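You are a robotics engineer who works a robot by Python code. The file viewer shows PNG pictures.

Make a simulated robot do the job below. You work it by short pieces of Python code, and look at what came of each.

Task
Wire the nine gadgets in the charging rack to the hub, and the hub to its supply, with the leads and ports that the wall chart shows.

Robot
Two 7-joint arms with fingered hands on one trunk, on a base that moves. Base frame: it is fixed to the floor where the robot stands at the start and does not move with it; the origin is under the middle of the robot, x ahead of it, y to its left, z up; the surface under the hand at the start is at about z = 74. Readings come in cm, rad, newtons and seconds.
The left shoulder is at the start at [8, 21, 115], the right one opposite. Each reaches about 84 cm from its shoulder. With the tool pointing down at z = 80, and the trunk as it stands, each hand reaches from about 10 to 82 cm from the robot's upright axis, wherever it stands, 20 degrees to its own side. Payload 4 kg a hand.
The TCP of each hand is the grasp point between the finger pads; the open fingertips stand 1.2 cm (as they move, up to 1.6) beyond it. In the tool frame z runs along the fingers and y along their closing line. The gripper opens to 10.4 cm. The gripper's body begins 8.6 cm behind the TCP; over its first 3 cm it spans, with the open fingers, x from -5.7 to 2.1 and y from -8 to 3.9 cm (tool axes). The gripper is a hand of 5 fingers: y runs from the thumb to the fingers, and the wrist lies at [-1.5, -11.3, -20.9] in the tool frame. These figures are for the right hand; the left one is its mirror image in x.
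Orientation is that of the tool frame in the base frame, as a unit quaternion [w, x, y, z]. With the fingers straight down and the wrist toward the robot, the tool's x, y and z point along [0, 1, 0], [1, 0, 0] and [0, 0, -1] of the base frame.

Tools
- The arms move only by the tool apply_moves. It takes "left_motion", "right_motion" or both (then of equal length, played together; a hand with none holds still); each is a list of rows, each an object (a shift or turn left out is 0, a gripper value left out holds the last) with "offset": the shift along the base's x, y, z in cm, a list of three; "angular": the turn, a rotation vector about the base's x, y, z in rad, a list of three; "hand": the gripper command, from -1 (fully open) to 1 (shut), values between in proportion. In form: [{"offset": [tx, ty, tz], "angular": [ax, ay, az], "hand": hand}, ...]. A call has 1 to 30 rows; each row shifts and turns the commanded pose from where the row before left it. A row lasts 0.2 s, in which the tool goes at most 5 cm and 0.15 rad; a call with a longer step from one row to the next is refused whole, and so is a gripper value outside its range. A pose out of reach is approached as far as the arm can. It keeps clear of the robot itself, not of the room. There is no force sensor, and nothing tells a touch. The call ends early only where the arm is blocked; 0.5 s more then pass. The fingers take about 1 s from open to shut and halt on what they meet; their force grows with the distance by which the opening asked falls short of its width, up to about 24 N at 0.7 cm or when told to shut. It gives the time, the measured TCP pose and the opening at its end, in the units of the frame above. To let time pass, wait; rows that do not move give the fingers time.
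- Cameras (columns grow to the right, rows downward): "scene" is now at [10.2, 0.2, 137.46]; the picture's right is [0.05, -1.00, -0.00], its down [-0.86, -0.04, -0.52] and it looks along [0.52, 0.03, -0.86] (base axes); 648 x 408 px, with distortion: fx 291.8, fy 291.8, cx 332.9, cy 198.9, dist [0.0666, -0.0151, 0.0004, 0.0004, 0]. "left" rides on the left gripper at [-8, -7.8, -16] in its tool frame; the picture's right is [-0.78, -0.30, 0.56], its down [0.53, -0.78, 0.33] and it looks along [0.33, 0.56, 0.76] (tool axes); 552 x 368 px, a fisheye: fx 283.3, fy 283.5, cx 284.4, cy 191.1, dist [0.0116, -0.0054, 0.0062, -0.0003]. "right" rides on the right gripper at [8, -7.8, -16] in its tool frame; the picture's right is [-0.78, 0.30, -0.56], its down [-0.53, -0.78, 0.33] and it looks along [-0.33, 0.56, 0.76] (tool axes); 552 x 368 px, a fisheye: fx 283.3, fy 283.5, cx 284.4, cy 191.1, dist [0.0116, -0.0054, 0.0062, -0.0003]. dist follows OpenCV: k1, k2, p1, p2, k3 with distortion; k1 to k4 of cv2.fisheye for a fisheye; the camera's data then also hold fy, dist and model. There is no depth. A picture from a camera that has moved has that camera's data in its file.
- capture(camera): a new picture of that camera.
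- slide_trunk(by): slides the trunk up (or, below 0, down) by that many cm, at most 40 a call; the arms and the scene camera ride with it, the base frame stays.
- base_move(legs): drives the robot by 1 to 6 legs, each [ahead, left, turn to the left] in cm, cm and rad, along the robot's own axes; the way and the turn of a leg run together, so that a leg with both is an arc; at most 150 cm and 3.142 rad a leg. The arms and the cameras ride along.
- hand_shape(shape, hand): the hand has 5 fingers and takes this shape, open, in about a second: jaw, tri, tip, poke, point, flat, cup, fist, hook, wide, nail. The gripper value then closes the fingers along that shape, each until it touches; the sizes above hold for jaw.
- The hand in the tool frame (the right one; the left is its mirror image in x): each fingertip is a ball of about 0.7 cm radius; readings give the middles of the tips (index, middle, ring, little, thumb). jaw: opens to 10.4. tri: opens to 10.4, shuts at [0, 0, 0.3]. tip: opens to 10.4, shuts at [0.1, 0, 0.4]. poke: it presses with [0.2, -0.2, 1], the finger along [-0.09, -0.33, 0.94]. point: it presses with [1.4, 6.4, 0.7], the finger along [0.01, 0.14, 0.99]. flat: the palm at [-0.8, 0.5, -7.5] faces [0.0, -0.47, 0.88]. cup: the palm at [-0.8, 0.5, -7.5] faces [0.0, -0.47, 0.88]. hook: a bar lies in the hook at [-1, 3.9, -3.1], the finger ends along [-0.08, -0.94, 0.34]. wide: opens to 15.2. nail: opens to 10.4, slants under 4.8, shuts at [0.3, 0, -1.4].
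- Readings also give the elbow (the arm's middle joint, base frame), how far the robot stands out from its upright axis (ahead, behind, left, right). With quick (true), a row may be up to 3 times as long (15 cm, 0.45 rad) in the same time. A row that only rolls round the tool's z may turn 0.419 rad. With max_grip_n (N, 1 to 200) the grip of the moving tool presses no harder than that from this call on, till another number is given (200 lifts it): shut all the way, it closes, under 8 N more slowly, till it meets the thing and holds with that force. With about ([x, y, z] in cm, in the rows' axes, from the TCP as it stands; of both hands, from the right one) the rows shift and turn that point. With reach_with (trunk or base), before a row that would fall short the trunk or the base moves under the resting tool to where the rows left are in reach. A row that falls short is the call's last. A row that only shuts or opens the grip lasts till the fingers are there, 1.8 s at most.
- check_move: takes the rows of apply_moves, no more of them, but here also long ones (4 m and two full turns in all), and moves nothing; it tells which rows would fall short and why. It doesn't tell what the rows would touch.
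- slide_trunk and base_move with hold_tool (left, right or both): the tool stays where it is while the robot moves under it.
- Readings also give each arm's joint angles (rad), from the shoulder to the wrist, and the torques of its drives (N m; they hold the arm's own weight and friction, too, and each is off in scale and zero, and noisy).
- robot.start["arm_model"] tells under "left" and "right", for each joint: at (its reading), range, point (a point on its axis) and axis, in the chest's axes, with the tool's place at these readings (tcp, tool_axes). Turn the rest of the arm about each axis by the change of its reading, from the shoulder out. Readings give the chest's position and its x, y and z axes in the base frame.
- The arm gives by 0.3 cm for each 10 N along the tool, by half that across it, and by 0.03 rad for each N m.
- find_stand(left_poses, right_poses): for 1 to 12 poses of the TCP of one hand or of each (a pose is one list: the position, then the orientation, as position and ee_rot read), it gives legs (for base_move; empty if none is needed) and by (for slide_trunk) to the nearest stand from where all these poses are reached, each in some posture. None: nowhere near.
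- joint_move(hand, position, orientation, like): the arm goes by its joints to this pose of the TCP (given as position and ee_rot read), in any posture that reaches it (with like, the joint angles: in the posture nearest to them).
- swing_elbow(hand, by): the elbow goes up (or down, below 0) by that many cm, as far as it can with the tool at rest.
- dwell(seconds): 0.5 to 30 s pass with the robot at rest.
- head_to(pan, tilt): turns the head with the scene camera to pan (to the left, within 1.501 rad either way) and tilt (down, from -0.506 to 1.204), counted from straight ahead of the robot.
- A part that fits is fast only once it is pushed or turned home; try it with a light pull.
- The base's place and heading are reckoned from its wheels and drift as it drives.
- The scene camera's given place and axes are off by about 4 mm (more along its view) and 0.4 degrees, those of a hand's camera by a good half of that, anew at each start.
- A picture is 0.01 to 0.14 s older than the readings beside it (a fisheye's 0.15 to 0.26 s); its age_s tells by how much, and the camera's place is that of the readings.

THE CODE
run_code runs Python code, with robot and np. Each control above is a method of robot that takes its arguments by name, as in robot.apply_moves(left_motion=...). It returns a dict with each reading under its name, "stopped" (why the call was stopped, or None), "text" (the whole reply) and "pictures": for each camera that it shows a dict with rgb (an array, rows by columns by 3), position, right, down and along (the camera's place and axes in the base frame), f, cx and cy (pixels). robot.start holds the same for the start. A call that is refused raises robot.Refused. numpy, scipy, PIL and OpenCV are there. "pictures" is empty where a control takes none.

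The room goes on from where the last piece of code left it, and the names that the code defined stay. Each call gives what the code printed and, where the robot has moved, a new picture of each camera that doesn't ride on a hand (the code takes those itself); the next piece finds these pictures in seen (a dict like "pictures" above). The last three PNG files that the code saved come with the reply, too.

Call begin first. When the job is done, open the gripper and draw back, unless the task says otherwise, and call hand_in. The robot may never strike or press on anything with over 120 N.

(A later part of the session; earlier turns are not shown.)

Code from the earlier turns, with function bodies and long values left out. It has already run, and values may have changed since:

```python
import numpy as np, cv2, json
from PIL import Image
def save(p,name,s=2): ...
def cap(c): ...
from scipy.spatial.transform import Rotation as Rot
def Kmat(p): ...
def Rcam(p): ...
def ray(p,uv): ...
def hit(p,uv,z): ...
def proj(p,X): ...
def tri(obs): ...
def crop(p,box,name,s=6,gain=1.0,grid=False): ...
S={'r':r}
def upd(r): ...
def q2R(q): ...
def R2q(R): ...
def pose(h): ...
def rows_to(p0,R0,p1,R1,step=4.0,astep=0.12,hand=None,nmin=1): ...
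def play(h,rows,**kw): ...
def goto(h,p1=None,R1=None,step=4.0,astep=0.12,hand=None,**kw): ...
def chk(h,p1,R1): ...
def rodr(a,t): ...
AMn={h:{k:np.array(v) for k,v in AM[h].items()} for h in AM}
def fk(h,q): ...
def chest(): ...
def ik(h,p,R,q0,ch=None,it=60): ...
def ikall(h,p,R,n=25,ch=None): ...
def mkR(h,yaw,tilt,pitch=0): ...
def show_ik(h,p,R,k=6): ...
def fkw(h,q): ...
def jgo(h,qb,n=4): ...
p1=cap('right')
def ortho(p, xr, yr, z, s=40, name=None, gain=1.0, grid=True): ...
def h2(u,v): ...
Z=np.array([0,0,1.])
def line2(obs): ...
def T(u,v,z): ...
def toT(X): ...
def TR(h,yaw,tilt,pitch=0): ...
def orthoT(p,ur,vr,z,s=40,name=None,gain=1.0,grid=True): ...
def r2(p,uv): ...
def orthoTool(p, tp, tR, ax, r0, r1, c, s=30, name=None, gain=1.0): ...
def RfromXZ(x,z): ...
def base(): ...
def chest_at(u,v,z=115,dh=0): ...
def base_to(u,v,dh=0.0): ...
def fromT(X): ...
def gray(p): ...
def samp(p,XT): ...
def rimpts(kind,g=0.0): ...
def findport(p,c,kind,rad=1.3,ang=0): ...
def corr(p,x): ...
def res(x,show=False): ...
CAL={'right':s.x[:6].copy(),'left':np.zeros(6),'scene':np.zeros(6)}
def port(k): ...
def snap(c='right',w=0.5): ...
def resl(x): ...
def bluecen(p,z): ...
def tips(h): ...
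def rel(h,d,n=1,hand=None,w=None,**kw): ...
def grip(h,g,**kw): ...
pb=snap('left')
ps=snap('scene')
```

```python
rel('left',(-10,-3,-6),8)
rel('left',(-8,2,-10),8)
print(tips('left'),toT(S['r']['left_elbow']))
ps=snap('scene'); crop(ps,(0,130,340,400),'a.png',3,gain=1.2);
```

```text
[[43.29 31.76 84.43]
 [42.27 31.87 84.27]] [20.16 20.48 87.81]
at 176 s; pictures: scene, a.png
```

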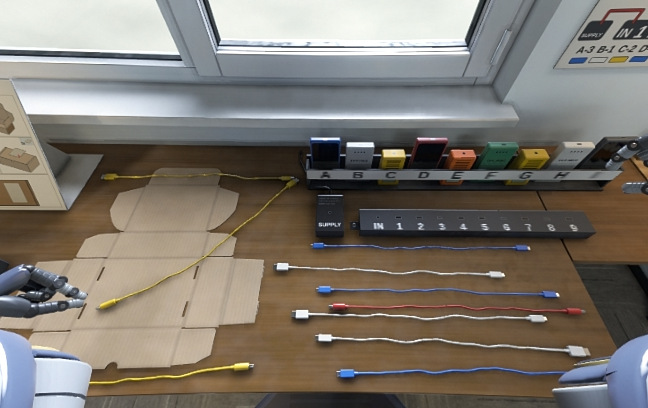

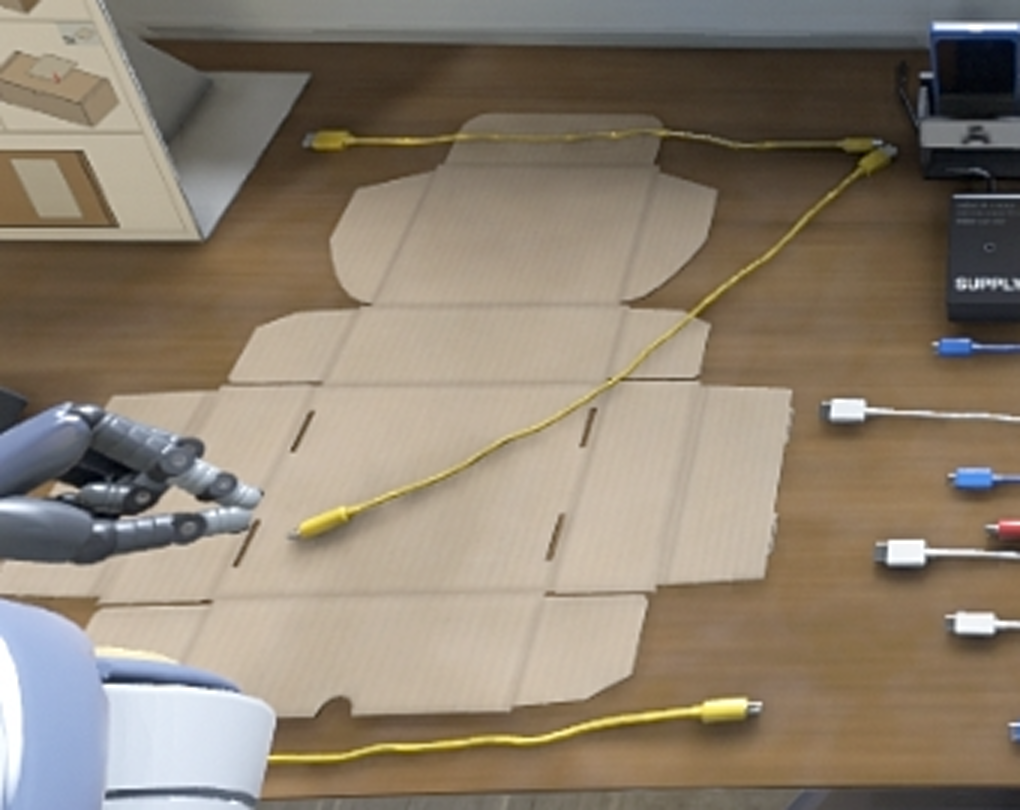

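```python
grip('left',0.5,max_grip_n=200)
goto('left',T(52,30,100),TR('left',-20,-20,-15))
goto('right',T(52,-25,98),TR('right',10,-20))
goto('right',T(53,-4,82),TR('right',0,-40))
print(S['r']['right_joint angles'],toT(S['r']['right_elbow']))
pb=snap('right'); save(pb,'a.png',2)
orthoT(pb,(49,60),(-12,4),74.9,60,'b.png',gain=1.2);
p1c=corr(p1,CAL['right'])
orthoT(p1c,(36,50),(-20,-2),74.8,60,'c.png',gain=1.0);
```

```text
goto err left [ 0.36  0.07 -0.04] 0.003
goto err right [-0.19  0.01  0.37] 0.005
goto err right [-0.03  0.12 -0.31] 0.002
[1.302, 0.225, -2.149, 2.0, -0.003, -0.977, 1.19] [ 24.98 -41.18  86.04]
at 186 s; pictures: scene, a.png, b.png, c.png
```

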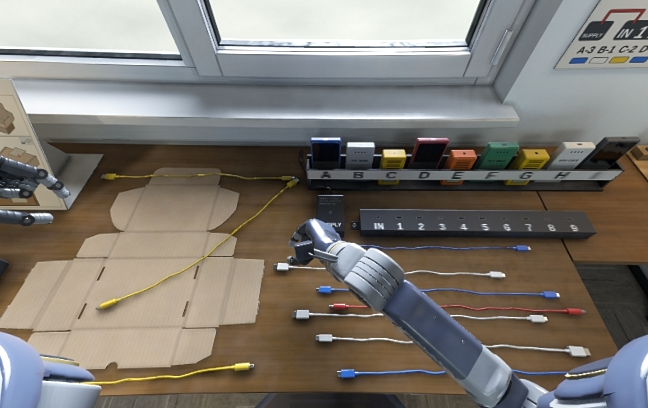

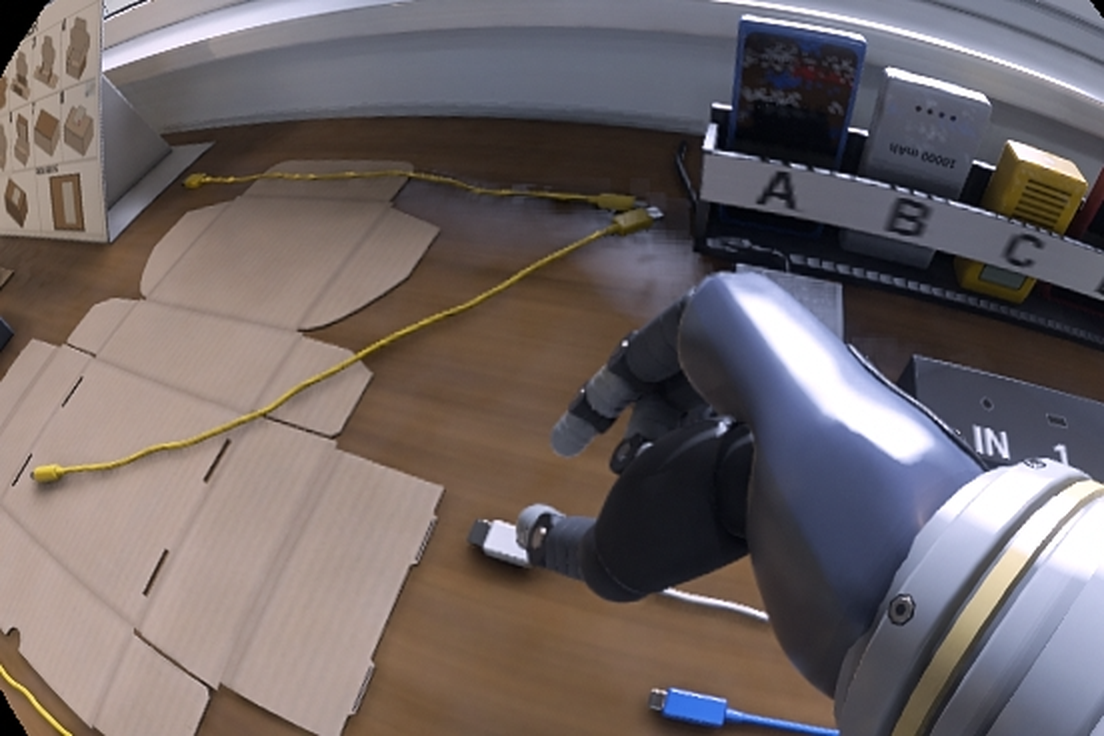

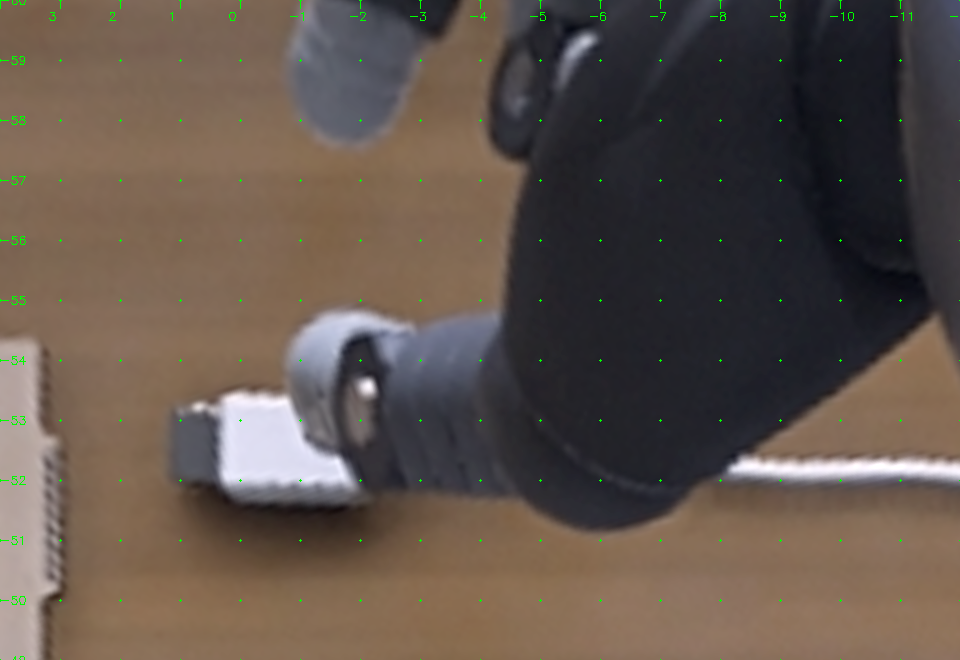

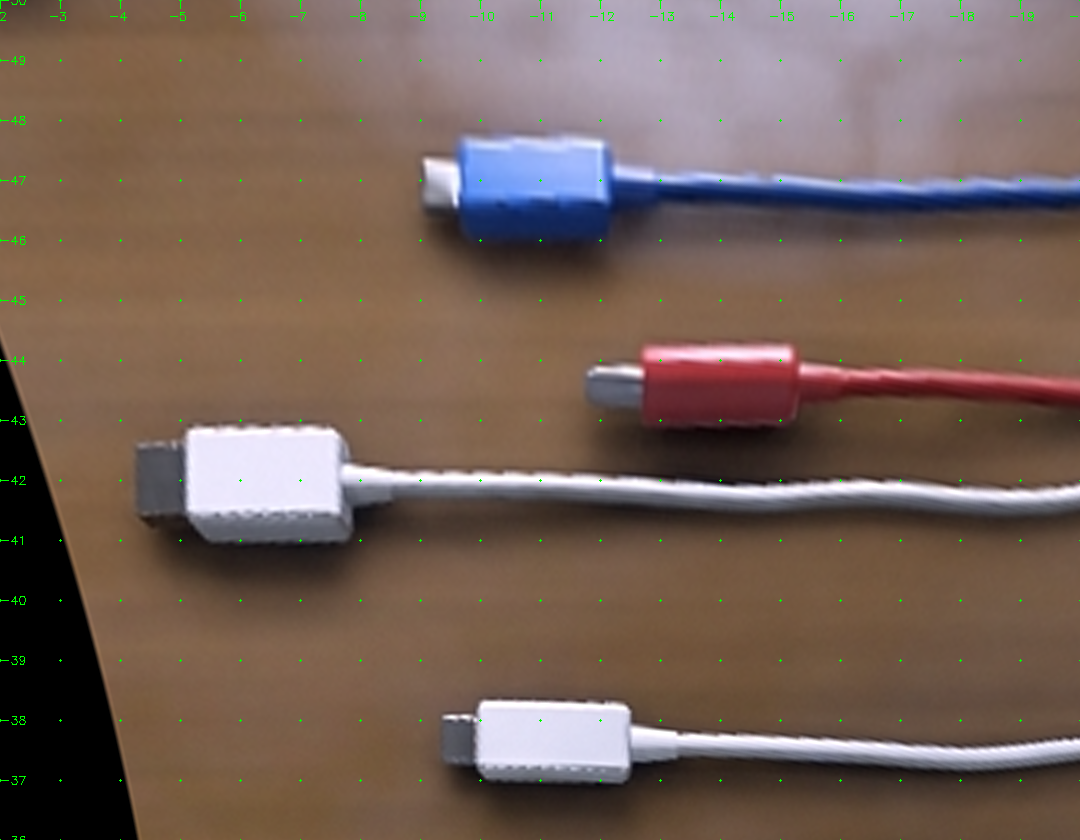

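```python
CMD={}
def sync(h=None):
    for k in ([h] if h else ['left','right']): CMD[k]=[a.copy() for a in pose(k)]
sync()
def play(h,rows,**kw):
    for i in range(0,len(rows),30):
        r=upd(robot.apply_moves(**{h+'_motion':rows[i:i+30]},**kw))
        for row in rows[i:i+30]:
            CMD[h][0]=CMD[h][0]+np.array(row.get('offset',[0,0,0])); CMD[h][1]=Rot.from_rotvec(row.get('angular',[0,0,0])).as_matrix()@CMD[h][1]
        p,R=pose(h)
        if r.get('stopped') or np.linalg.norm(p-CMD[h][0])>1.6 or np.linalg.norm(Rot.from_matrix(R@CMD[h][1].T).as_rotvec())>0.08:
            print('!! short',h,toT(p-CMD[h][0]),[l for l in r['text'].split('\n') if 'short' in l or 'block' in l]); sync(h); break
    return r
def relax(h,k=0.4):
    p,R=pose(h); CMD[h][0]=CMD[h][0]+k*(p-CMD[h][0]); CMD[h][1]=Rot.from_rotvec(k*Rot.from_matrix(R@CMD[h][1].T).as_rotvec()).as_matrix()@CMD[h][1]
def goto(h,p1=None,R1=None,step=4.0,astep=0.12,hand=None,**kw):
    p0,R0=CMD[h]
    if p1 is None: p1=p0
    if R1 is None: R1=R0
    r=play(h,rows_to(p0,R0,p1,R1,step,astep,hand),**kw)
    e=pose(h)[0]-p1
    if np.linalg.norm(e)>0.45: print('goto err',h,toT(e))
    else: relax(h)
    return r
_base_to=base_to
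def base_to(u,v,dh=0.0):
    r=_base_to(u,v,dh); sync(); return r
def tau(h): return np.array(S['r'][h+'_joint torques'])
def force(h,t0):
    c,C=chest(); pp,RR,pts,axs=fk(h,S['r'][h+'_joint angles'])
    J=(np.cross(axs,pp-pts)/100)@C.T
    w=1/np.array([0.6,0.6,0.4,0.5,0.15,0.2,0.06])
    f=np.linalg.lstsq(J*w[:,None],-(tau(h)-t0)*w,rcond=None)[0]
    return toT(f)
h='right'
grip(h,0.48)
Rp=TR(h,0,-40,-2)
goto(h,T(52.6,-1.5,76.8),Rp,step=2)
pb=snap(h); a=orthoT(pb,(49,57),(-6,3),75.1,50)
goto(h,T(52.6,-1.5,75.7),Rp,step=1); t0=tau(h)
for i in range(4):
    rel(h,(0,0,-0.2)); print(toT(CMD[h][0]),toT(pose(h)[0]),tips(h)[:,2],force(h,t0))
    if force(h,t0)[2]>2.5: break
pb=snap(h); b=orthoT(pb,(49,57),(-6,3),75.1,50)
Image.fromarray(np.hstack([a,b])).save('a.png')
```

```text
[52.62 -1.53 75.45] [52.64 -1.53 75.29] [75.11 75.01] [ 0.34  0.56 -0.11]
[52.62 -1.53 75.25] [52.65 -1.53 75.27] [75.09 75.02] [-1.8  -2.39  4.2 ]
at 191 s; pictures: scene, a.png
```

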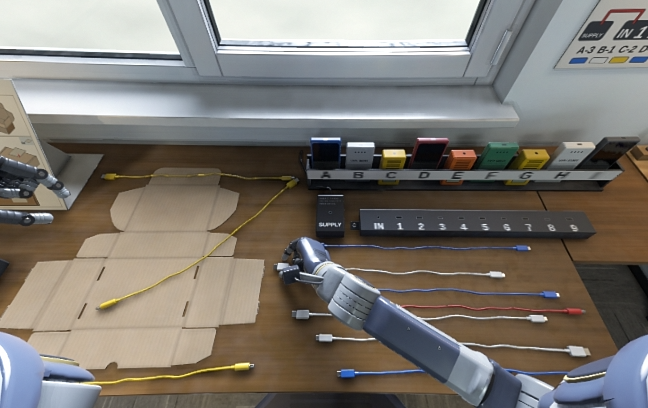

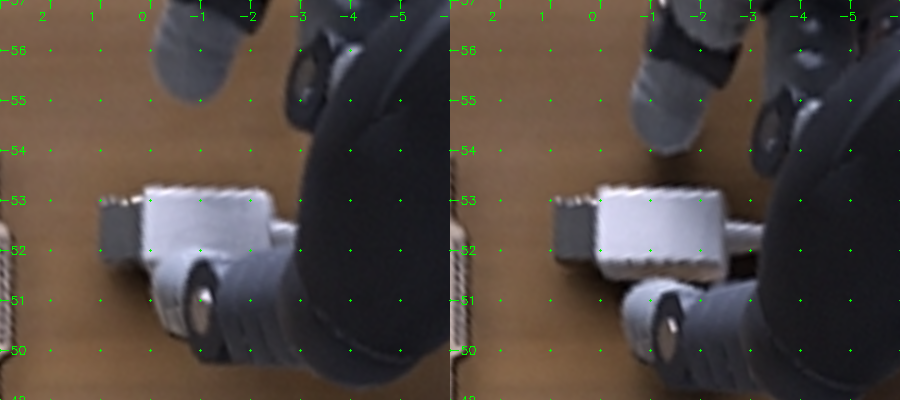

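```python
print(grip(h,1.0,max_grip_n=12),tips(h),S['r']['right_fingertips'])
pb=snap(h); a=crop(pb,(200,170,350,310),None,4,gain=1.2); print(S['r']['right_opening'])
rel(h,(0,0,3),4)
pb=snap(h); b=crop(pb,(200,170,350,310),None,4,gain=1.2); print(S['r']['right_opening'],S['r']['right_fingertips'])
Image.fromarray(np.hstack([a,b])).save('a.png')
```

```text
1.1 [[53.73 -1.07 75.18]
 [51.38 -1.16 75.1 ]] [[0.27, 1.09, 0.37], [-0.88, -0.34, -5.2], [-2.57, -0.65, -5.96], [-3.57, -0.7, -6.74], [0.15, -1.26, 0.3]]
1.16
0.75 [[0.18, 0.88, 0.44], [-0.92, -0.31, -5.67], [-2.46, -0.5, -6.37], [-3.75, -0.66, -6.91], [0.17, -1.01, 0.28]]
at 194 s; pictures: scene, a.png
```

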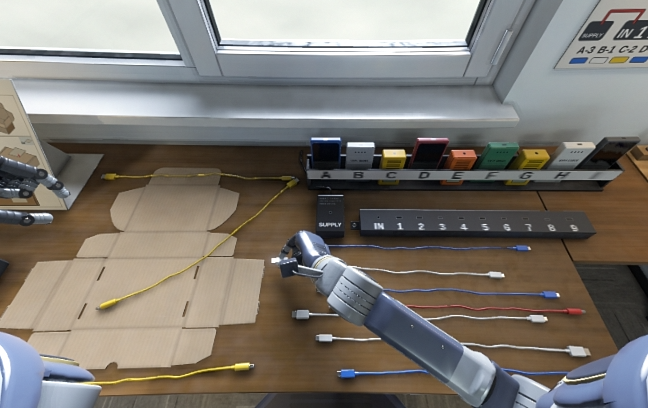

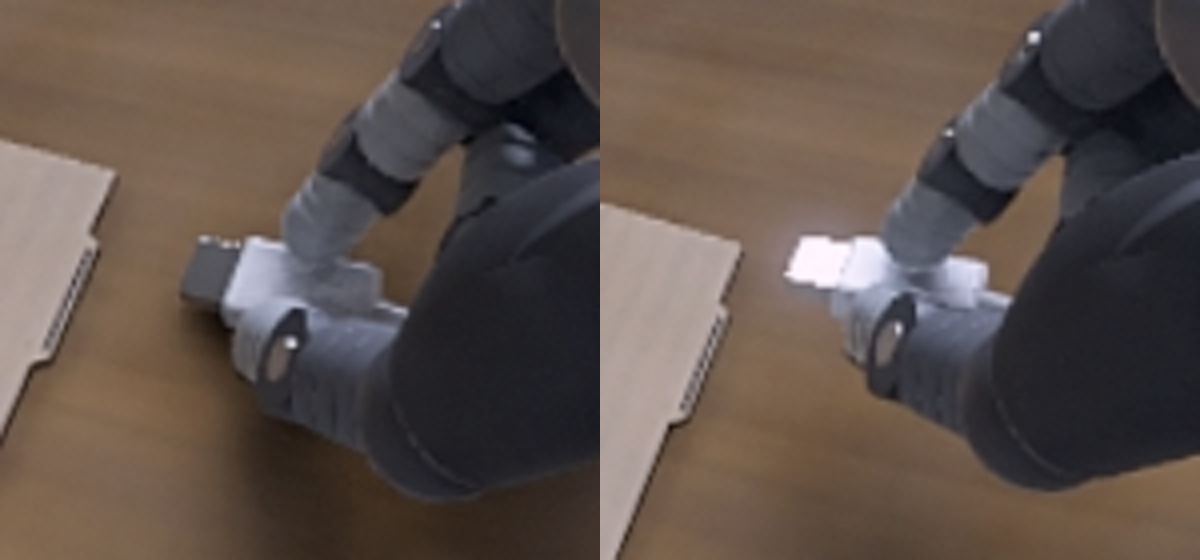

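```python
CAMT={'right':np.array([8,-7.8,-16.]),'left':np.array([-8,-7.8,-16.])}
def look_pose(h,target,R,d=14,dirt=(0.2,0.15,0.96)):
    dt=np.array(dirt,float); dt/=np.linalg.norm(dt)
    if h=='left': dt[0]*=-1
    return target-R@(CAMT[h]+d*dt)
rel(h,(0,0,5),4)
tg=pose('right')[0]
Rl=TR('left',-15,-60,0)
for yaw,tilt,pitch in [(-90,0,-60),(-90,30,-50),(-70,20,-60),(-60,0,-60)]:
    Rl=TR('left',yaw,tilt,pitch); pl=look_pose('left',tg,Rl,15)
    o=ikall('left',pl,Rl,10)
    print(yaw,tilt,pitch,'tcp',toT(pl),'cam',toT(pl+Rl@CAMT['left']),'wrist',toT(pl+Rl@np.array([1.5,-11.3,-20.9])),[round(m,2) for m,q in o[:2]])
print(toT(tg))
```

```text
-90 0 -60 tcp [63.45 -5.78 87.11] cam [55.45 11.98 88.35] wrist [64.95 17.97 87.77] [0.43, 0.1]
-90 30 -50 tcp [60.34 -6.42 91.42] cam [51.25 10.85 91.15] wrist [59.25 16.85 96.3 ] [0.75, 0.64]
-70 20 -60 tcp [62.25 -2.46 90.64] cam [48.71 11.5  89.07] wrist [55.24 20.26 91.77] [0.55, 0.53]
-60 0 -60 tcp [64.    0.28 87.11] cam [48.2  11.65 88.35] wrist [53.43 21.59 87.77] [0.57, 0.57]
[52.43 -1.73 83.06]
at 196 s; pictures: scene
```

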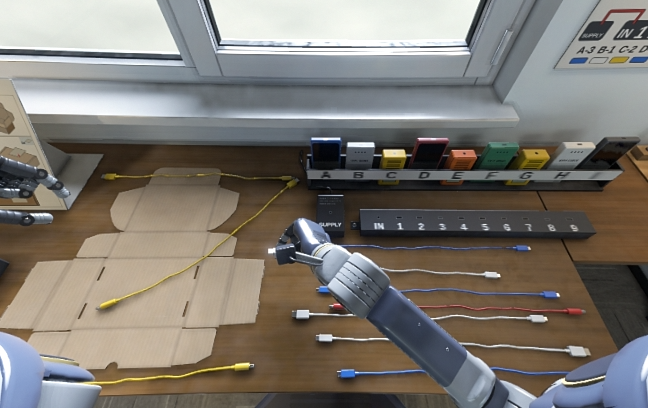

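```python
Rl=TR('left',-60,0,-65); pl=look_pose('left',tg,Rl,15)
goto('left',pl+T(0,8,8),Rl); goto('left',pl,Rl)
pl_=snap('left'); pr_=snap('right')
def around(p,X,r=45,s=6,gain=1.2):
    u,v=proj(p,X)[0]; H,W=p['rgb'].shape[:2]; x0=int(np.clip(u-r,0,W-2*r)); y0=int(np.clip(v-r,0,H-2*r))
    return crop(p,(x0,y0,x0+2*r,y0+2*r),None,s,gain,grid=True)
Image.fromarray(np.hstack([around(pl_,tg),around(pr_,tg)])).save('a.png'); print(S['r']['right_opening'])
```

```text
0.01
at 201 s; pictures: scene, a.png
```

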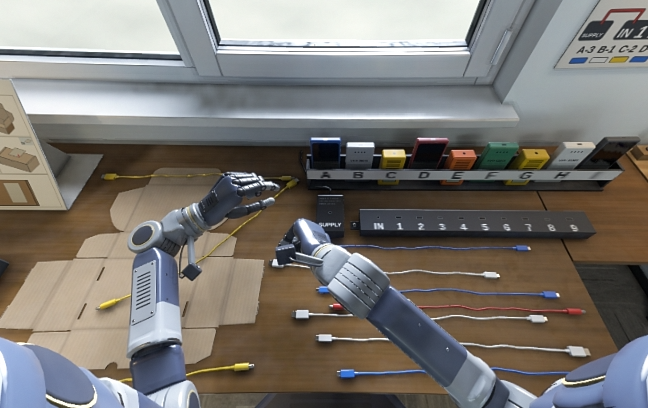

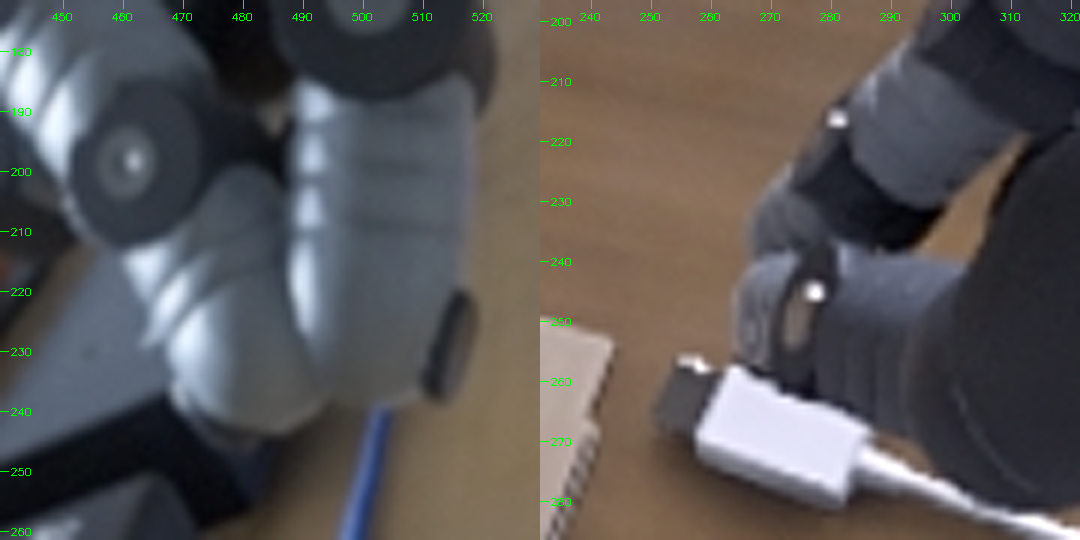

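```python
goto(h,T(54,-1,88),TR(h,0,0))
upd(robot.hand_shape(shape='nail',hand='right')); 
ims=[]
for g in (0.5,0.7,1.0):
    print(grip(h,g,max_grip_n=5),S['r']['right_fingertips'])
    pl_=snap('left'); tp,tR=pose('right')
    ims.append(orthoTool(pl_,tp,tR,[[0,0,-1],[0,1,0],[1,0,0]],(-1.5,6),(-4.5,4.5),0,42,None,1.3))
Image.fromarray(np.hstack(ims)).save('a.png'); save(pl_,'b.png',1)
```

```text
2.75 [[0.23, 1.99, -1.48], [-0.76, -0.43, -4.73], [-2.45, -0.71, -5.66], [-3.71, -0.79, -6.2], [0.24, -2.27, -1.52]]
1.46 [[0.3, 1.4, -1.43], [-0.89, -0.38, -4.85], [-2.45, -0.71, -5.66], [-3.59, -0.76, -6.24], [0.19, -1.63, -1.49]]
0.0 [[0.41, 0.49, -1.32], [-0.84, -0.38, -4.7], [-2.5, -0.75, -5.57], [-3.72, -0.8, -6.19], [0.22, -0.74, -1.46]]
at 211 s; pictures: scene, a.png, b.png
```

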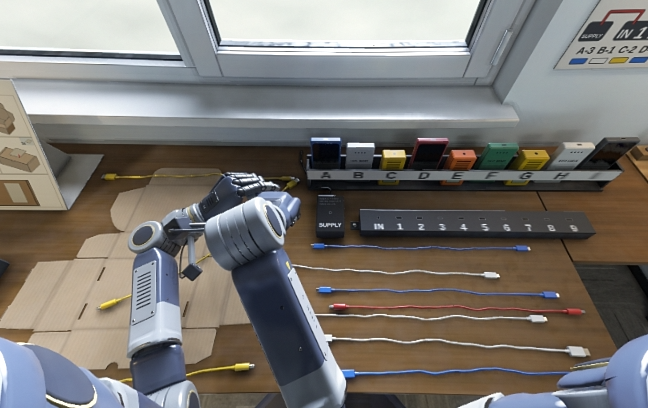

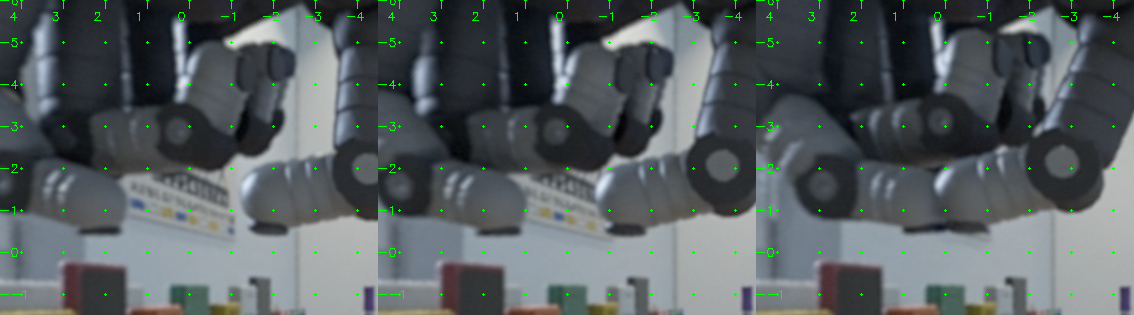

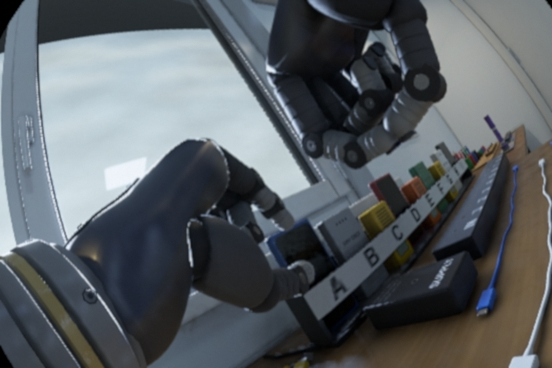

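```python
goto('right',T(52,-30,100),TR('right',10,-20,-10))
upd(robot.hand_shape(shape='tip',hand='right')); grip('right',0.5,max_grip_n=200)
h='left'
goto(h,T(58,6,92),TR(h,-20,0,-20))
upd(robot.hand_shape(shape='nail',hand='left')); print(grip(h,0.5,max_grip_n=200),S['r']['left_fingertips'])
goto(h,T(54,2,79),TR(h,0,0,0))
print(S['r']['left_joint angles'],toT(S['r']['left_elbow']))
pb=snap(h); save(pb,'a.png',2); orthoT(pb,(48,58),(-7,5),75.05,60,'b.png');
```

```text
!! short right [ 0.15  6.23 -2.8 ] ['right hand out of reach, approached as far as the arm can: row 7 (row 7: joint 1, 2 at its end (1 is at the shoulder); short by 3.1 cm and 0.035 rad)']
goto err right [ 0.15  6.23 -2.8 ]
2.52 [[-0.31, 2.0, -1.33], [0.89, -0.28, -4.66], [2.47, -0.64, -5.48], [3.74, -0.81, -6.24], [-0.19, -2.15, -1.55]]
[0.829, -0.389, -0.911, 2.187, -0.281, -1.276, -0.073] [14.94  0.75 87.79]
at 223 s; pictures: scene, a.png, b.png
```

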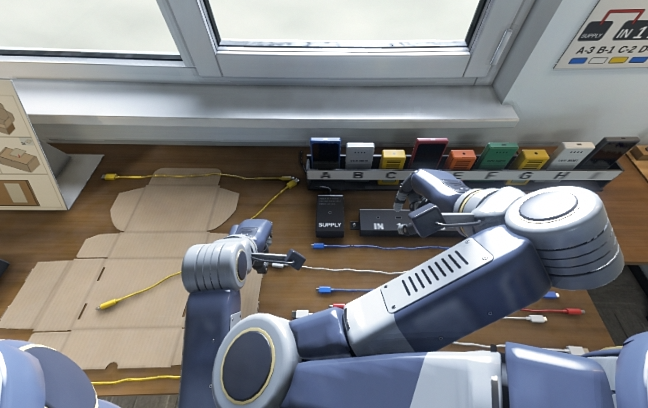

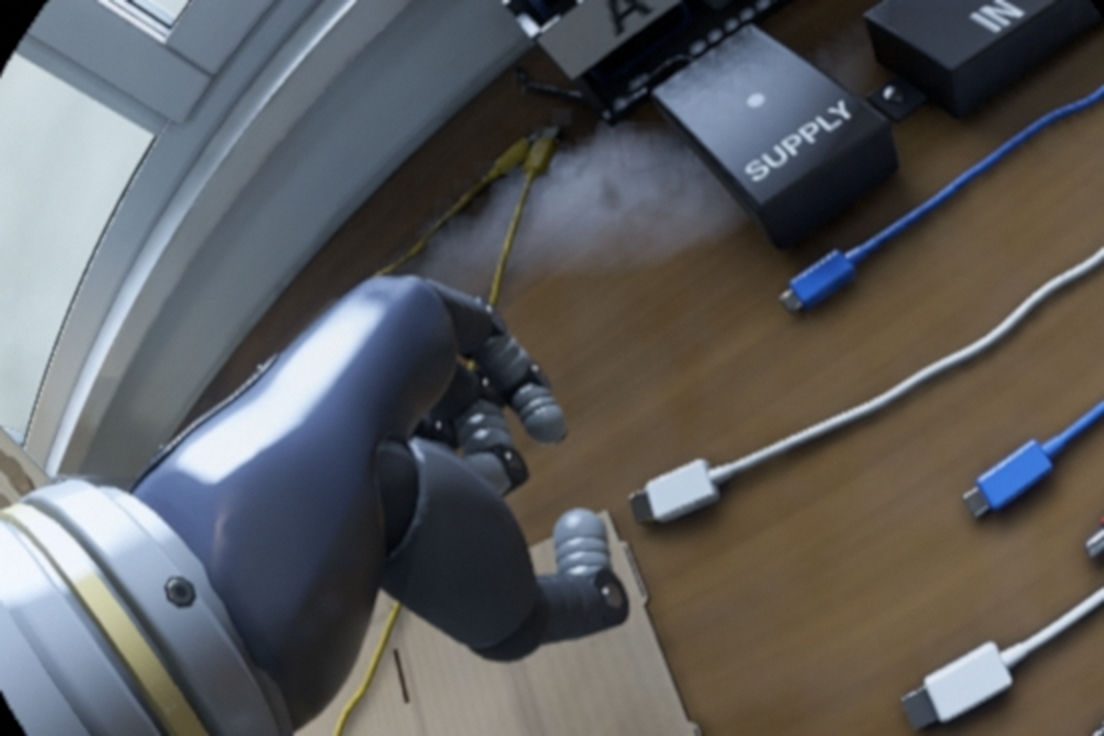

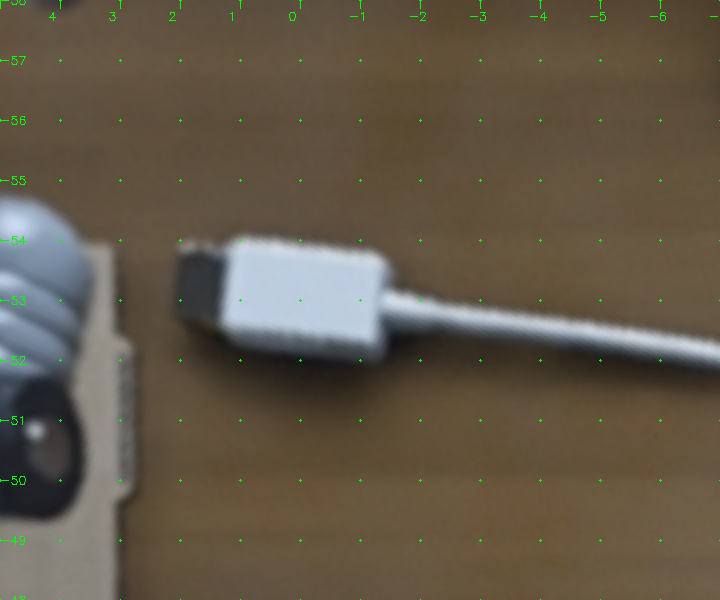

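```python
def st(h):
    r=S['r']; print(h,'tcp',toT(pose(h)[0]),'q',r[h+'_joint angles'],'elb',toT(r[h+'_elbow']),'open',r[h+'_opening'])
st('right')
goto('left',T(62,18,92),TR('left',0,-20,-10)); st('left')
qa=np.array(S['r']['right_joint angles'])
o=ikall('right',T(58,-35,100),TR('right',10,-20,-15),30)
for m,q in o[:10]: print(round(m,2),q,toT(fkw('right',q)[2][3]))
```

```text
right tcp [ 52.13 -23.79  97.2 ] q [1.855, -1.155, -1.73, 2.52, -0.578, -1.854, -0.867] elb [ 30.03  -6.23 102.34] open 2.34
left tcp [62.11 18.07 92.11] q [1.145, 0.422, -0.597, 2.005, 0.822, -1.574, -0.01] elb [27.76 19.22 87.1 ] open 2.56
0.32 [ 1.31  0.66 -0.85  2.24  1.08 -1.57  0.31] [ 27.3  -50.28  90.71]
0.28 [ 1.06  0.54 -0.55  2.24  0.98 -1.73  0.21] [ 30.19 -45.84  88.6 ]
0.24 [ 1.45  0.79 -1.03  2.24 -1.99  1.43 -2.76] [ 24.99 -53.82  93.43]
0.2 [ 1.66  1.31 -1.41  2.24  1.35 -0.91  0.57] [ 19.61 -61.64 107.06]
0.15 [ 1.25  0.63 -0.78  2.24 -2.09  1.62 -2.86] [ 28.08 -49.12  90.03]
0.12 [ 0.68  0.48 -0.12  2.24  0.86 -1.89  0.09] [ 33.41 -40.8   87.59]
0.12 [ 0.67  0.47 -0.11  2.24  0.85 -1.89  0.09] [ 33.5  -40.65  87.58]
0.04 [-0.49  2.13  1.84  2.24 -1.07 -1.59 -1.82] [ 45.54 -19.55 131.48]
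0.02 [-0.48  2.15  1.86  2.24 -1.08 -1.57 -1.83] [ 45.32 -19.86 132.01]
0.01 [-0.48  2.15  1.86  2.24 -1.08 -1.57 -1.83] [ 45.3  -19.89 132.06]
at 225 s; pictures: scene
```

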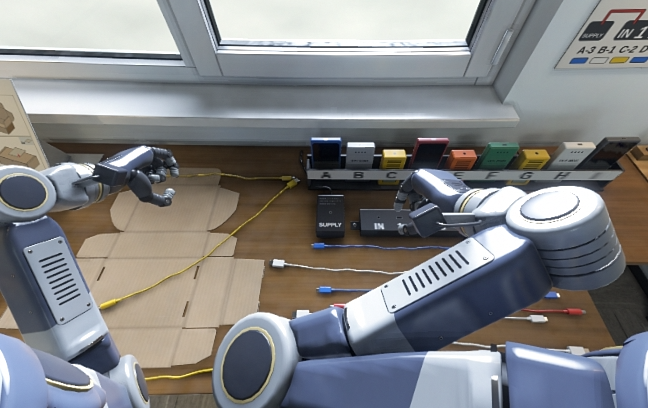

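```python
qb=np.array([1.2,0.7,-0.85,1.9,1.08,-1.4,0.3])
for t in np.linspace(0,1,9):
    p,R,pts=fkw('right',qa+(qb-qa)*t); print(round(t,2),toT(p),'elb',toT(pts[3]),'wr',toT(pts[5]),'z',toT(R[:,2]))
```

```text
0.0 [ 51.8  -23.81  97.39] elb [ 30.08  -6.31 102.73] wr [ 38.66 -32.16 115.46] z [ 0.1   0.28 -0.95]
0.12 [ 52.75 -23.06  93.58] elb [27.14 -9.3  96.95] wr [ 40.63 -31.29 112.4 ] z [ 0.06  0.25 -0.97]
0.25 [ 53.29 -23.18  89.64] elb [ 24.61 -13.76  92.09] wr [ 42.09 -31.43 109.01] z [ 0.01  0.23 -0.97]
0.38 [ 53.77 -24.49  86.18] elb [ 22.81 -19.41  88.39] wr [ 43.25 -32.83 105.89] z [-0.02  0.24 -0.97]
0.5 [ 54.66 -26.97  83.88] elb [ 22.   -25.87  86.03] wr [ 44.4  -35.45 103.67] z [-0.04  0.25 -0.97]
0.62 [ 56.33 -30.25  83.38] elb [ 22.32 -32.7   85.14] wr [ 45.76 -38.96 102.9 ] z [-0.03  0.29 -0.96]
0.75 [ 58.93 -33.68  85.19] elb [ 23.76 -39.42  85.77] wr [ 47.44 -42.85 103.98] z [ 0.01  0.34 -0.94]
0.88 [ 62.24 -36.47  89.65] elb [ 26.22 -45.57  87.89] wr [ 49.37 -46.47 107.06] z [ 0.08  0.41 -0.91]
1.0 [ 65.63 -37.81  96.83] elb [ 29.47 -50.72  91.4 ] wr [ 51.25 -49.21 112.08] z [ 0.16  0.5  -0.85]
at 225 s; pictures: none, as the robot has not moved
```

```python
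def jmove(h,p,R,like):
    try: r=upd(robot.joint_move(hand=h,position=[float(a) for a in p],orientation=R2q(R),like=[float(a) for a in like]))
    except robot.Refused as e:
        print('refused',e); return False
    sync(h); st(h); return True
for t in (0.3,0.6,1.0):
    q=qa+(qb-qa)*t; p,R,_=fkw('right',q); p[2]=max(p[2],92)
    q2,ok=ik('right',p,R,q); print(q2,ok)
    jmove('right',p,R,q2)
```

```text
[ 1.87 -0.71 -1.72  2.37 -0.23 -1.88 -0.56] True
right tcp [ 53.5  -23.39  92.01] q [1.836, -0.81, -1.658, 2.384, -0.3, -1.854, -0.661] elb [ 28.37 -11.52  94.23] open 2.34
[ 1.2   0.53 -1.1   2.25  0.76 -1.68  0.4 ] True
refused it found no way there; nothing moved
[ 1.2   0.7  -0.85  1.9   1.08 -1.4   0.3 ] True
refused it found no way there; nothing moved
at 226 s; pictures: scene
```

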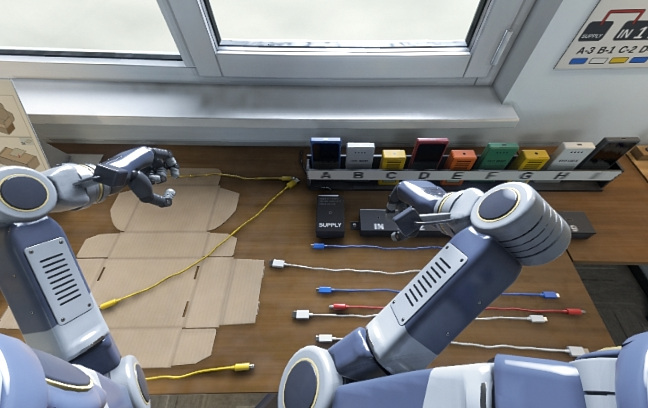

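```python
h='right'
pt,Rt=T(66,-28,98),TR(h,0,-15,-45)
goto(h,pt,Rt); st(h)
r=upd(robot.swing_elbow(hand=h,by=-20)); st(h)
q2,ok=ik(h,pt,Rt,[1.0,0.5,-0.8,2.0,0.8,-1.0,0.3]); print(q2,ok,toT(fkw(h,q2)[2][3]))
jmove(h,pt,Rt,q2)
```

```text
right tcp [ 66.07 -27.9   98.13] q [1.566, -0.744, -1.262, 2.272, 0.319, -0.857, -0.73] elb [ 22.41 -12.71  93.62] open 2.34
right tcp [ 66.04 -27.95  98.17] q [1.168, -0.241, -1.15, 2.274, 0.054, -0.752, -0.002] elb [ 19.38 -26.32  86.3 ] open 2.34
[ 0.98 -0.16 -1.    2.26  0.01 -0.74  0.12] True [ 19.54 -29.01  85.71]
right tcp [ 66.03 -28.07  98.02] q [0.929, -0.157, -0.956, 2.267, 0.0, -0.744, 0.136] elb [ 19.57 -29.19  85.73] open 2.34
at 231 s; pictures: scene
```

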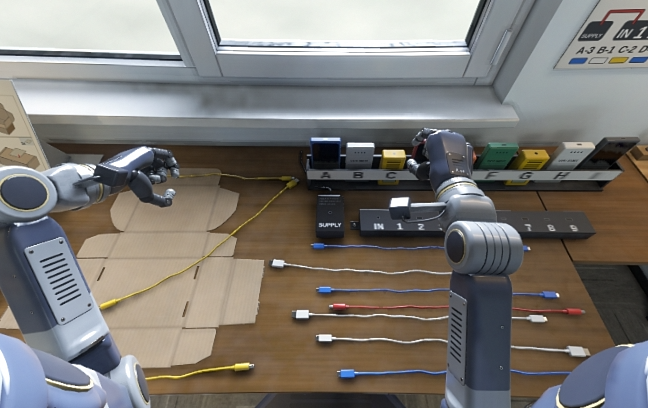

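```python
def swivel(h,q):
    _,_,pts,_=fk(h,q); s=pts[1]; w=pts[5]; e=pts[3]; n=(w-s)/np.linalg.norm(w-s)
    d=-Z-n*(-Z@n); d/=np.linalg.norm(d); o=np.cross(n,d)*(1 if h=='left' else -1)
    ev=e-s; return np.degrees(np.arctan2(ev@o,ev@d))
def ik_sw(h,p,R,q0,sw,ch=None):
    q,ok=ik(h,p,R,q0,ch)
    if not ok: return q,False
    lo,hi=AMn[h]['range'].T
    for k in range(60):
        e=sw-swivel(h,q)
        if abs(e)<1.5: break
        pp,RR,pts,axs=fk(h,q); J=np.r_[np.cross(axs,pp-pts).T/30,axs.T]; nv=np.linalg.svd(J)[2][-1]
        g=(swivel(h,q+1e-3*nv)-swivel(h,q))/1e-3
        if abs(g)<1e-3: break
        qn=q+nv*np.clip(e/g,-0.15,0.15)
        if (qn<lo+0.05).any() or (qn>hi-0.05).any():
            if np.minimum(qn-lo,hi-qn).min()<np.minimum(q-lo,hi-q).min(): break
        qn,ok=ik(h,p,R,qn,ch)
        if not ok: break
        q=qn
    return q,True
def st(h):
    r=S['r']; print(h,'tcp',toT(pose(h)[0]),'q',np.array(r[h+'_joint angles']),'elb',toT(r[h+'_elbow']),'sw',round(swivel(h,r[h+'_joint angles'])),'open',r[h+'_opening'])
def elbow(h,sw):
    p,R=CMD[h]; q,ok=ik_sw(h,p,R,S['r'][h+'_joint angles'],sw)
    return jmove(h,p,R,q)
def trunk_to(z):
    r=upd(robot.slide_trunk(by=float(z-S['r']['chest position'][2]))); sync(); print('chest',r['chest position'])
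st('left'); st('right')
trunk_to(123)
elbow('right',45); elbow('left',45)
```

```text
left tcp [62.1  18.06 92.11] q [ 1.15  0.42 -0.6   2.    0.82 -1.57 -0.01] elb [27.69 19.   87.15] sw 13 open 2.56
right tcp [ 66.03 -28.07  98.02] q [ 0.93 -0.16 -0.96  2.27  0.   -0.74  0.14] elb [ 19.57 -29.19  85.73] sw -8 open 2.34
chest [18.11, -9.62, 122.87]
right tcp [ 66.12 -28.01 105.79] q [-1.86 -0.93  1.23  2.27 -0.41 -1.04  1.53] elb [ 29.44 -57.12 105.42] sw 60 open 2.34
left tcp [62.03 18.11 99.72] q [ 1.61  0.77 -1.27  2.    1.06 -1.22  0.24] elb [ 21.52  28.86 101.29] sw 43 open 2.56
at 240 s; pictures: scene
```

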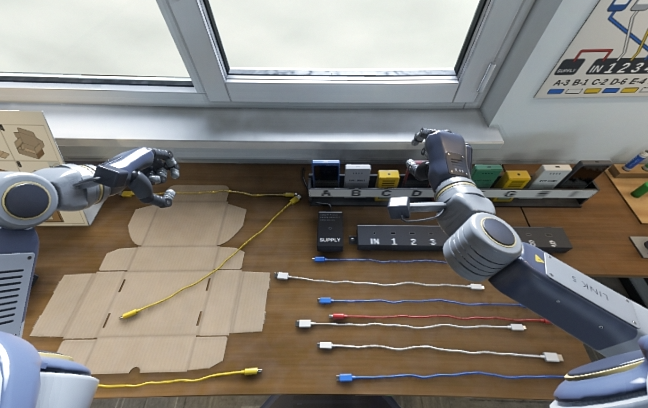

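```python
h='right'
p,R=CMD[h]
q,ok=ik(h,p,R,[1.28,0.93,-1.91,2.27,-0.41,-1.04,1.53]); print(q,ok)
if not jmove(h,p,R,q):
    qa=np.array(S['r']['right_joint angles'])
    for qq in ([-1.0,-0.3,1.0,2.27,-0.1,-0.8,0.6],[0,0.15,0,2.0,0,-0.8,0.3],[0.9,0.6,-0.9,2.0,0.2,-0.9,0.5]):
        pp,RR,pts=fkw(h,qq); print(toT(pp),toT(pts[3]),toT(RR[:,2]))
```

```text
[ 1.29  0.93 -1.9   2.26 -0.41 -1.03  1.54] True
refused it found no way there; nothing moved
[ 64.54 -35.97 102.68] [ 17.53 -40.47  94.68] [ 0.65  0.07 -0.75]
[ 73.14 -30.54 103.17] [ 26.8  -33.05  93.05] [ 0.65  0.18 -0.74]
[ 75.52 -35.32 112.65] [ 32.96 -46.49  97.57] [ 0.72  0.12 -0.68]
at 240 s; pictures: scene
```

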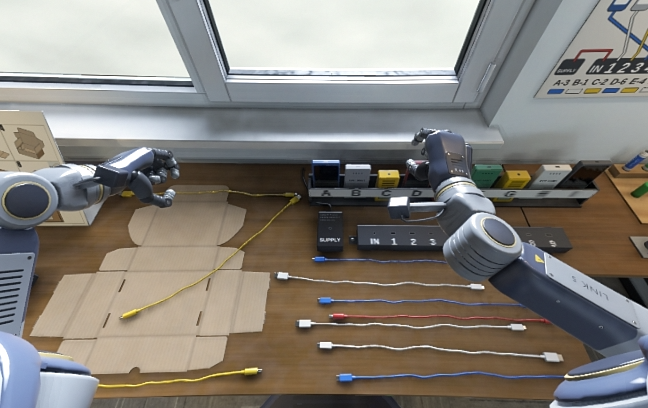

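```python
for qq in ([-1.0,-0.3,1.0,2.27,-0.1,-0.8,0.6],[0,0.15,0,2.0,0,-0.8,0.3],[0.9,0.6,-0.9,1.9,0.4,-1.1,0.5]):
    pp,RR,pts=fkw(h,qq)
    if not jmove(h,pp,RR,qq): break
```

```text
right tcp [ 64.49 -35.97 102.67] q [-1.47 -0.77  1.16  2.28 -0.32 -0.92  1.28] elb [ 20.18 -54.1  102.  ] sw 50 open 2.34
refused it found no way there; nothing moved
at 242 s; pictures: scene
```

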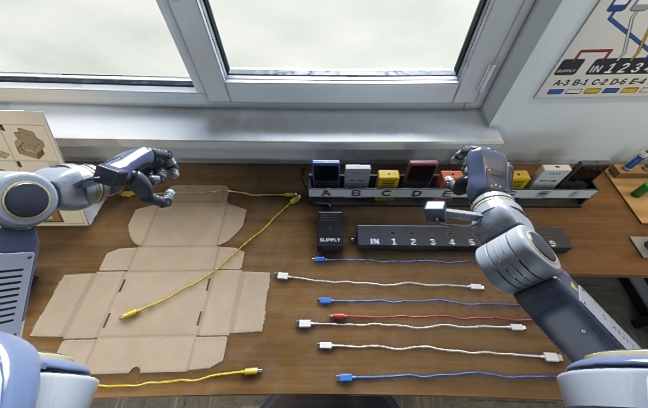

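```python
upd(robot.swing_elbow(hand=h,by=-15)); st(h)
goto(h,T(72,-34,105)); st(h)
upd(robot.swing_elbow(hand=h,by=-15)); st(h)
goto(h,T(80,-34,108)); st(h)
```

```text
right tcp [ 64.5  -35.92 102.69] q [-0.89 -0.27  0.91  2.28 -0.09 -0.8   0.55] elb [ 17.6  -39.25  94.26] sw 15 open 2.34
right tcp [ 71.85 -33.67 104.85] q [-0.88  0.28  1.    2.08 -0.08 -0.89  0.07] elb [ 27.96 -26.69  94.18] sw -14 open 2.34
right tcp [ 71.86 -33.68 104.84] q [-0.61  0.21  0.69  2.08 -0.1  -0.9   0.2 ] elb [ 27.51 -29.38  93.27] sw -8 open 2.34
right tcp [ 80.07 -33.98 107.86] q [-0.48  0.55  0.64  1.81 -0.13 -0.92  0.03] elb [ 36.62 -25.45  96.86] sw -18 open 2.34
at 247 s; pictures: scene
```

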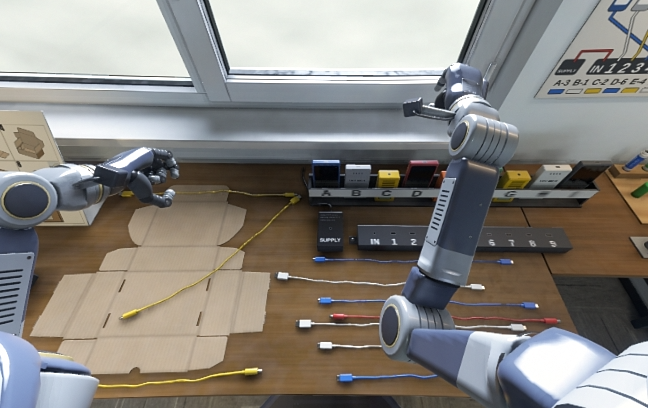

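```python
upd(robot.swing_elbow(hand=h,by=-15)); st(h)
elbow(h,30)
```

```text
right tcp [ 80.01 -34.01 107.96] q [-0.4   0.53  0.53  1.81 -0.13 -0.93  0.1 ] elb [ 36.61 -27.06  96.2 ] sw -15 open 2.34
right tcp [ 80.01 -33.99 107.94] q [ 0.94  1.29 -1.59  1.82  0.03 -1.02  1.61] elb [ 39.77 -57.83 114.53] sw 78 open 2.34
at 252 s; pictures: scene
```

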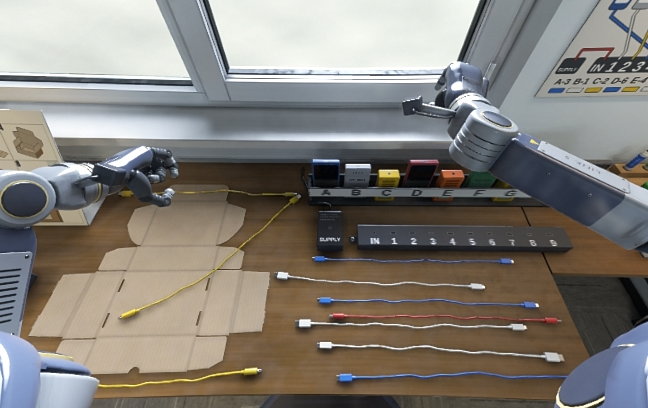

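```python
goto('right',T(66,-40,106),TR('right',10,-30,-20)); st('right')
AL=np.radians(45)
def Rhand(RL,al=None):
    al=AL if al is None else al
    a=RL[:,0]; z=np.cos(al)*a-np.sin(al)*RL[:,1]; y=RL[:,2]; return np.stack([np.cross(y,z),y,z],1)
QN={'right':[0.94,1.0,-1.3,1.8,0.5,-1.1,0.8],'left':[0.94,1.0,-1.3,1.8,0.5,-1.1,0.8]}
def test(h,p,R,sw=50,ch=None):
    q,ok=ik_sw(h,p,R,QN[h],sw,ch); lo,hi=AMn[h]['range'].T
    return ok,q,round(float(np.minimum(q-lo,hi-q).min()),2),round(swivel(h,q))
for ph in (45,60,75,90):
    RL=TR('left',0,0,-ph); RR=Rhand(RL); H=T(62,-8,100)
    print(ph,test('left',H,RL),test('right',H,RR))
print(toT(RL.T),toT(RR.T))
for yaw in (0,45,90,135,180,-135,-90):
    for pv in (-10,-35,-55):
        print(yaw,pv,test('left',T(52,pv,74),TR('left',yaw,0),50,chest_at(16,-25,123)))
```

```text
right tcp [ 65.75 -40.02 105.99] q [ 1.44  0.79 -1.05  1.89  1.31 -1.17  0.17] elb [ 25.46 -54.02 101.27] sw 38 open 2.34
45 (True, array([ 0.67,  0.73, -1.97,  2.08, -0.76, -1.55,  1.43]), 0.46, 50) (True, array([ 0.44,  1.01, -1.11,  1.51,  1.32, -1.45,  1.4 ]), 0.56, 50)
60 (True, array([ 0.75,  0.68, -2.17,  1.95, -1.15, -1.52,  1.63]), 0.39, 50) (True, array([ 0.52,  0.96, -1.19,  1.71,  1.11, -1.32,  1.4 ]), 0.69, 50)
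75 (True, array([ 0.78,  0.63, -2.25,  1.75, -1.48, -1.55,  1.82]), 0.32, 50) (True, array([ 0.62,  0.89, -1.3 ,  1.87,  0.86, -1.17,  1.39]), 0.7, 50)
90 (True, array([ 0.76,  0.55, -2.2 ,  1.5 , -1.78, -1.61,  2.01]), 0.37, 50) (True, array([ 0.73,  0.8 , -1.45,  1.98,  0.56, -1.01,  1.38]), 0.58, 49)
[[ 0.  1.  0.]
 [ 0.  0.  1.]
 [ 1.  0. -0.]] [[ 0.    0.71  0.71]
 [ 1.    0.   -0.  ]
 [-0.    0.71 -0.71]]
0 -10 (True, array([ 1.51,  0.68, -2.46,  1.86, -0.2 , -1.01,  1.22]), 0.1, 50)
0 -35 (True, array([-0.1 ,  0.63, -1.61,  1.37, -0.01, -1.43,  1.69]), 0.57, 50)
0 -55 (True, array([-1.16,  1.01, -0.92,  0.2 ,  0.12, -1.1 ,  1.66]), 0.17, 50)
45 -10 (True, array([ 0.91,  0.62, -2.17,  1.72, -0.06, -1.67,  2.06]), 0.33, 50)
45 -35 (True, array([-0.54,  0.73, -1.26,  1.  ,  0.24, -1.77,  2.3 ]), 0.23, 50)
45 -55 (False, array([-1.24,  1.11, -0.76,  0.03,  0.18, -1.38,  2.21]), 0.0, 43)
90 -10 (True, array([ 0.39,  0.23, -1.19,  1.46, -0.27, -1.99,  2.25]), 0.02, 17)
90 -35 (True, array([-0.78,  0.91, -1.01,  0.49,  0.57, -1.83,  2.8 ]), 0.17, 50)
90 -55 (False, array([-1.18,  1.15,  0.13,  0.03, -0.37, -1.58,  2.76]), 0.0, -7)
135 -10 (True, array([-1.08,  0.48,  1.04,  1.21, -0.82, -1.98,  2.42]), 0.03, -30)
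135 -35 (False, array([-1.06,  1.09,  1.69,  0.36, -1.57, -1.7 ,  3.  ]), 0.0, -91)
135 -55 (False, array([-0.97,  1.17,  1.75,  0.03, -1.57, -1.57,  3.  ]), 0.0, -100)
180 -10 (True, array([-0.9 ,  0.76,  1.47,  1.13, -0.97, -1.94,  2.84]), 0.07, -57)
180 -35 (False, array([-1.1 ,  1.37,  2.27,  0.9 , -1.65, -1.43,  3.  ]), 0.0, -122)
180 -55 (False, array([-0.73,  0.99,  2.34,  0.03, -1.57, -1.3 ,  3.  ]), 0.0, -133)
-135 -10 (True, array([ 0.85,  0.66, -1.48,  1.26,  1.27, -1.61, -1.95]), 0.4, 50)
-135 -35 (True, array([-0.07,  0.76, -1.2 ,  0.91,  1.4 , -1.28, -1.6 ]), 0.73, 50)
-135 -55 (False, array([-0.86,  1.1 , -1.46,  0.03,  2.16, -1.08, -1.79]), 0.0, 83)
-90 -10 (True, array([ 1.35,  0.61, -1.82,  1.52,  1.24, -1.19, -1.37]), 0.51, 50)
-90 -35 (True, array([ 0.3 ,  0.64, -1.55,  1.32,  1.04, -0.83, -0.66]), 1.02, 50)
-90 -55 (True, array([-0.67,  0.89, -1.02,  0.54,  1.18, -0.67, -0.65]), 0.51, 50)
at 255 s; pictures: scene
```

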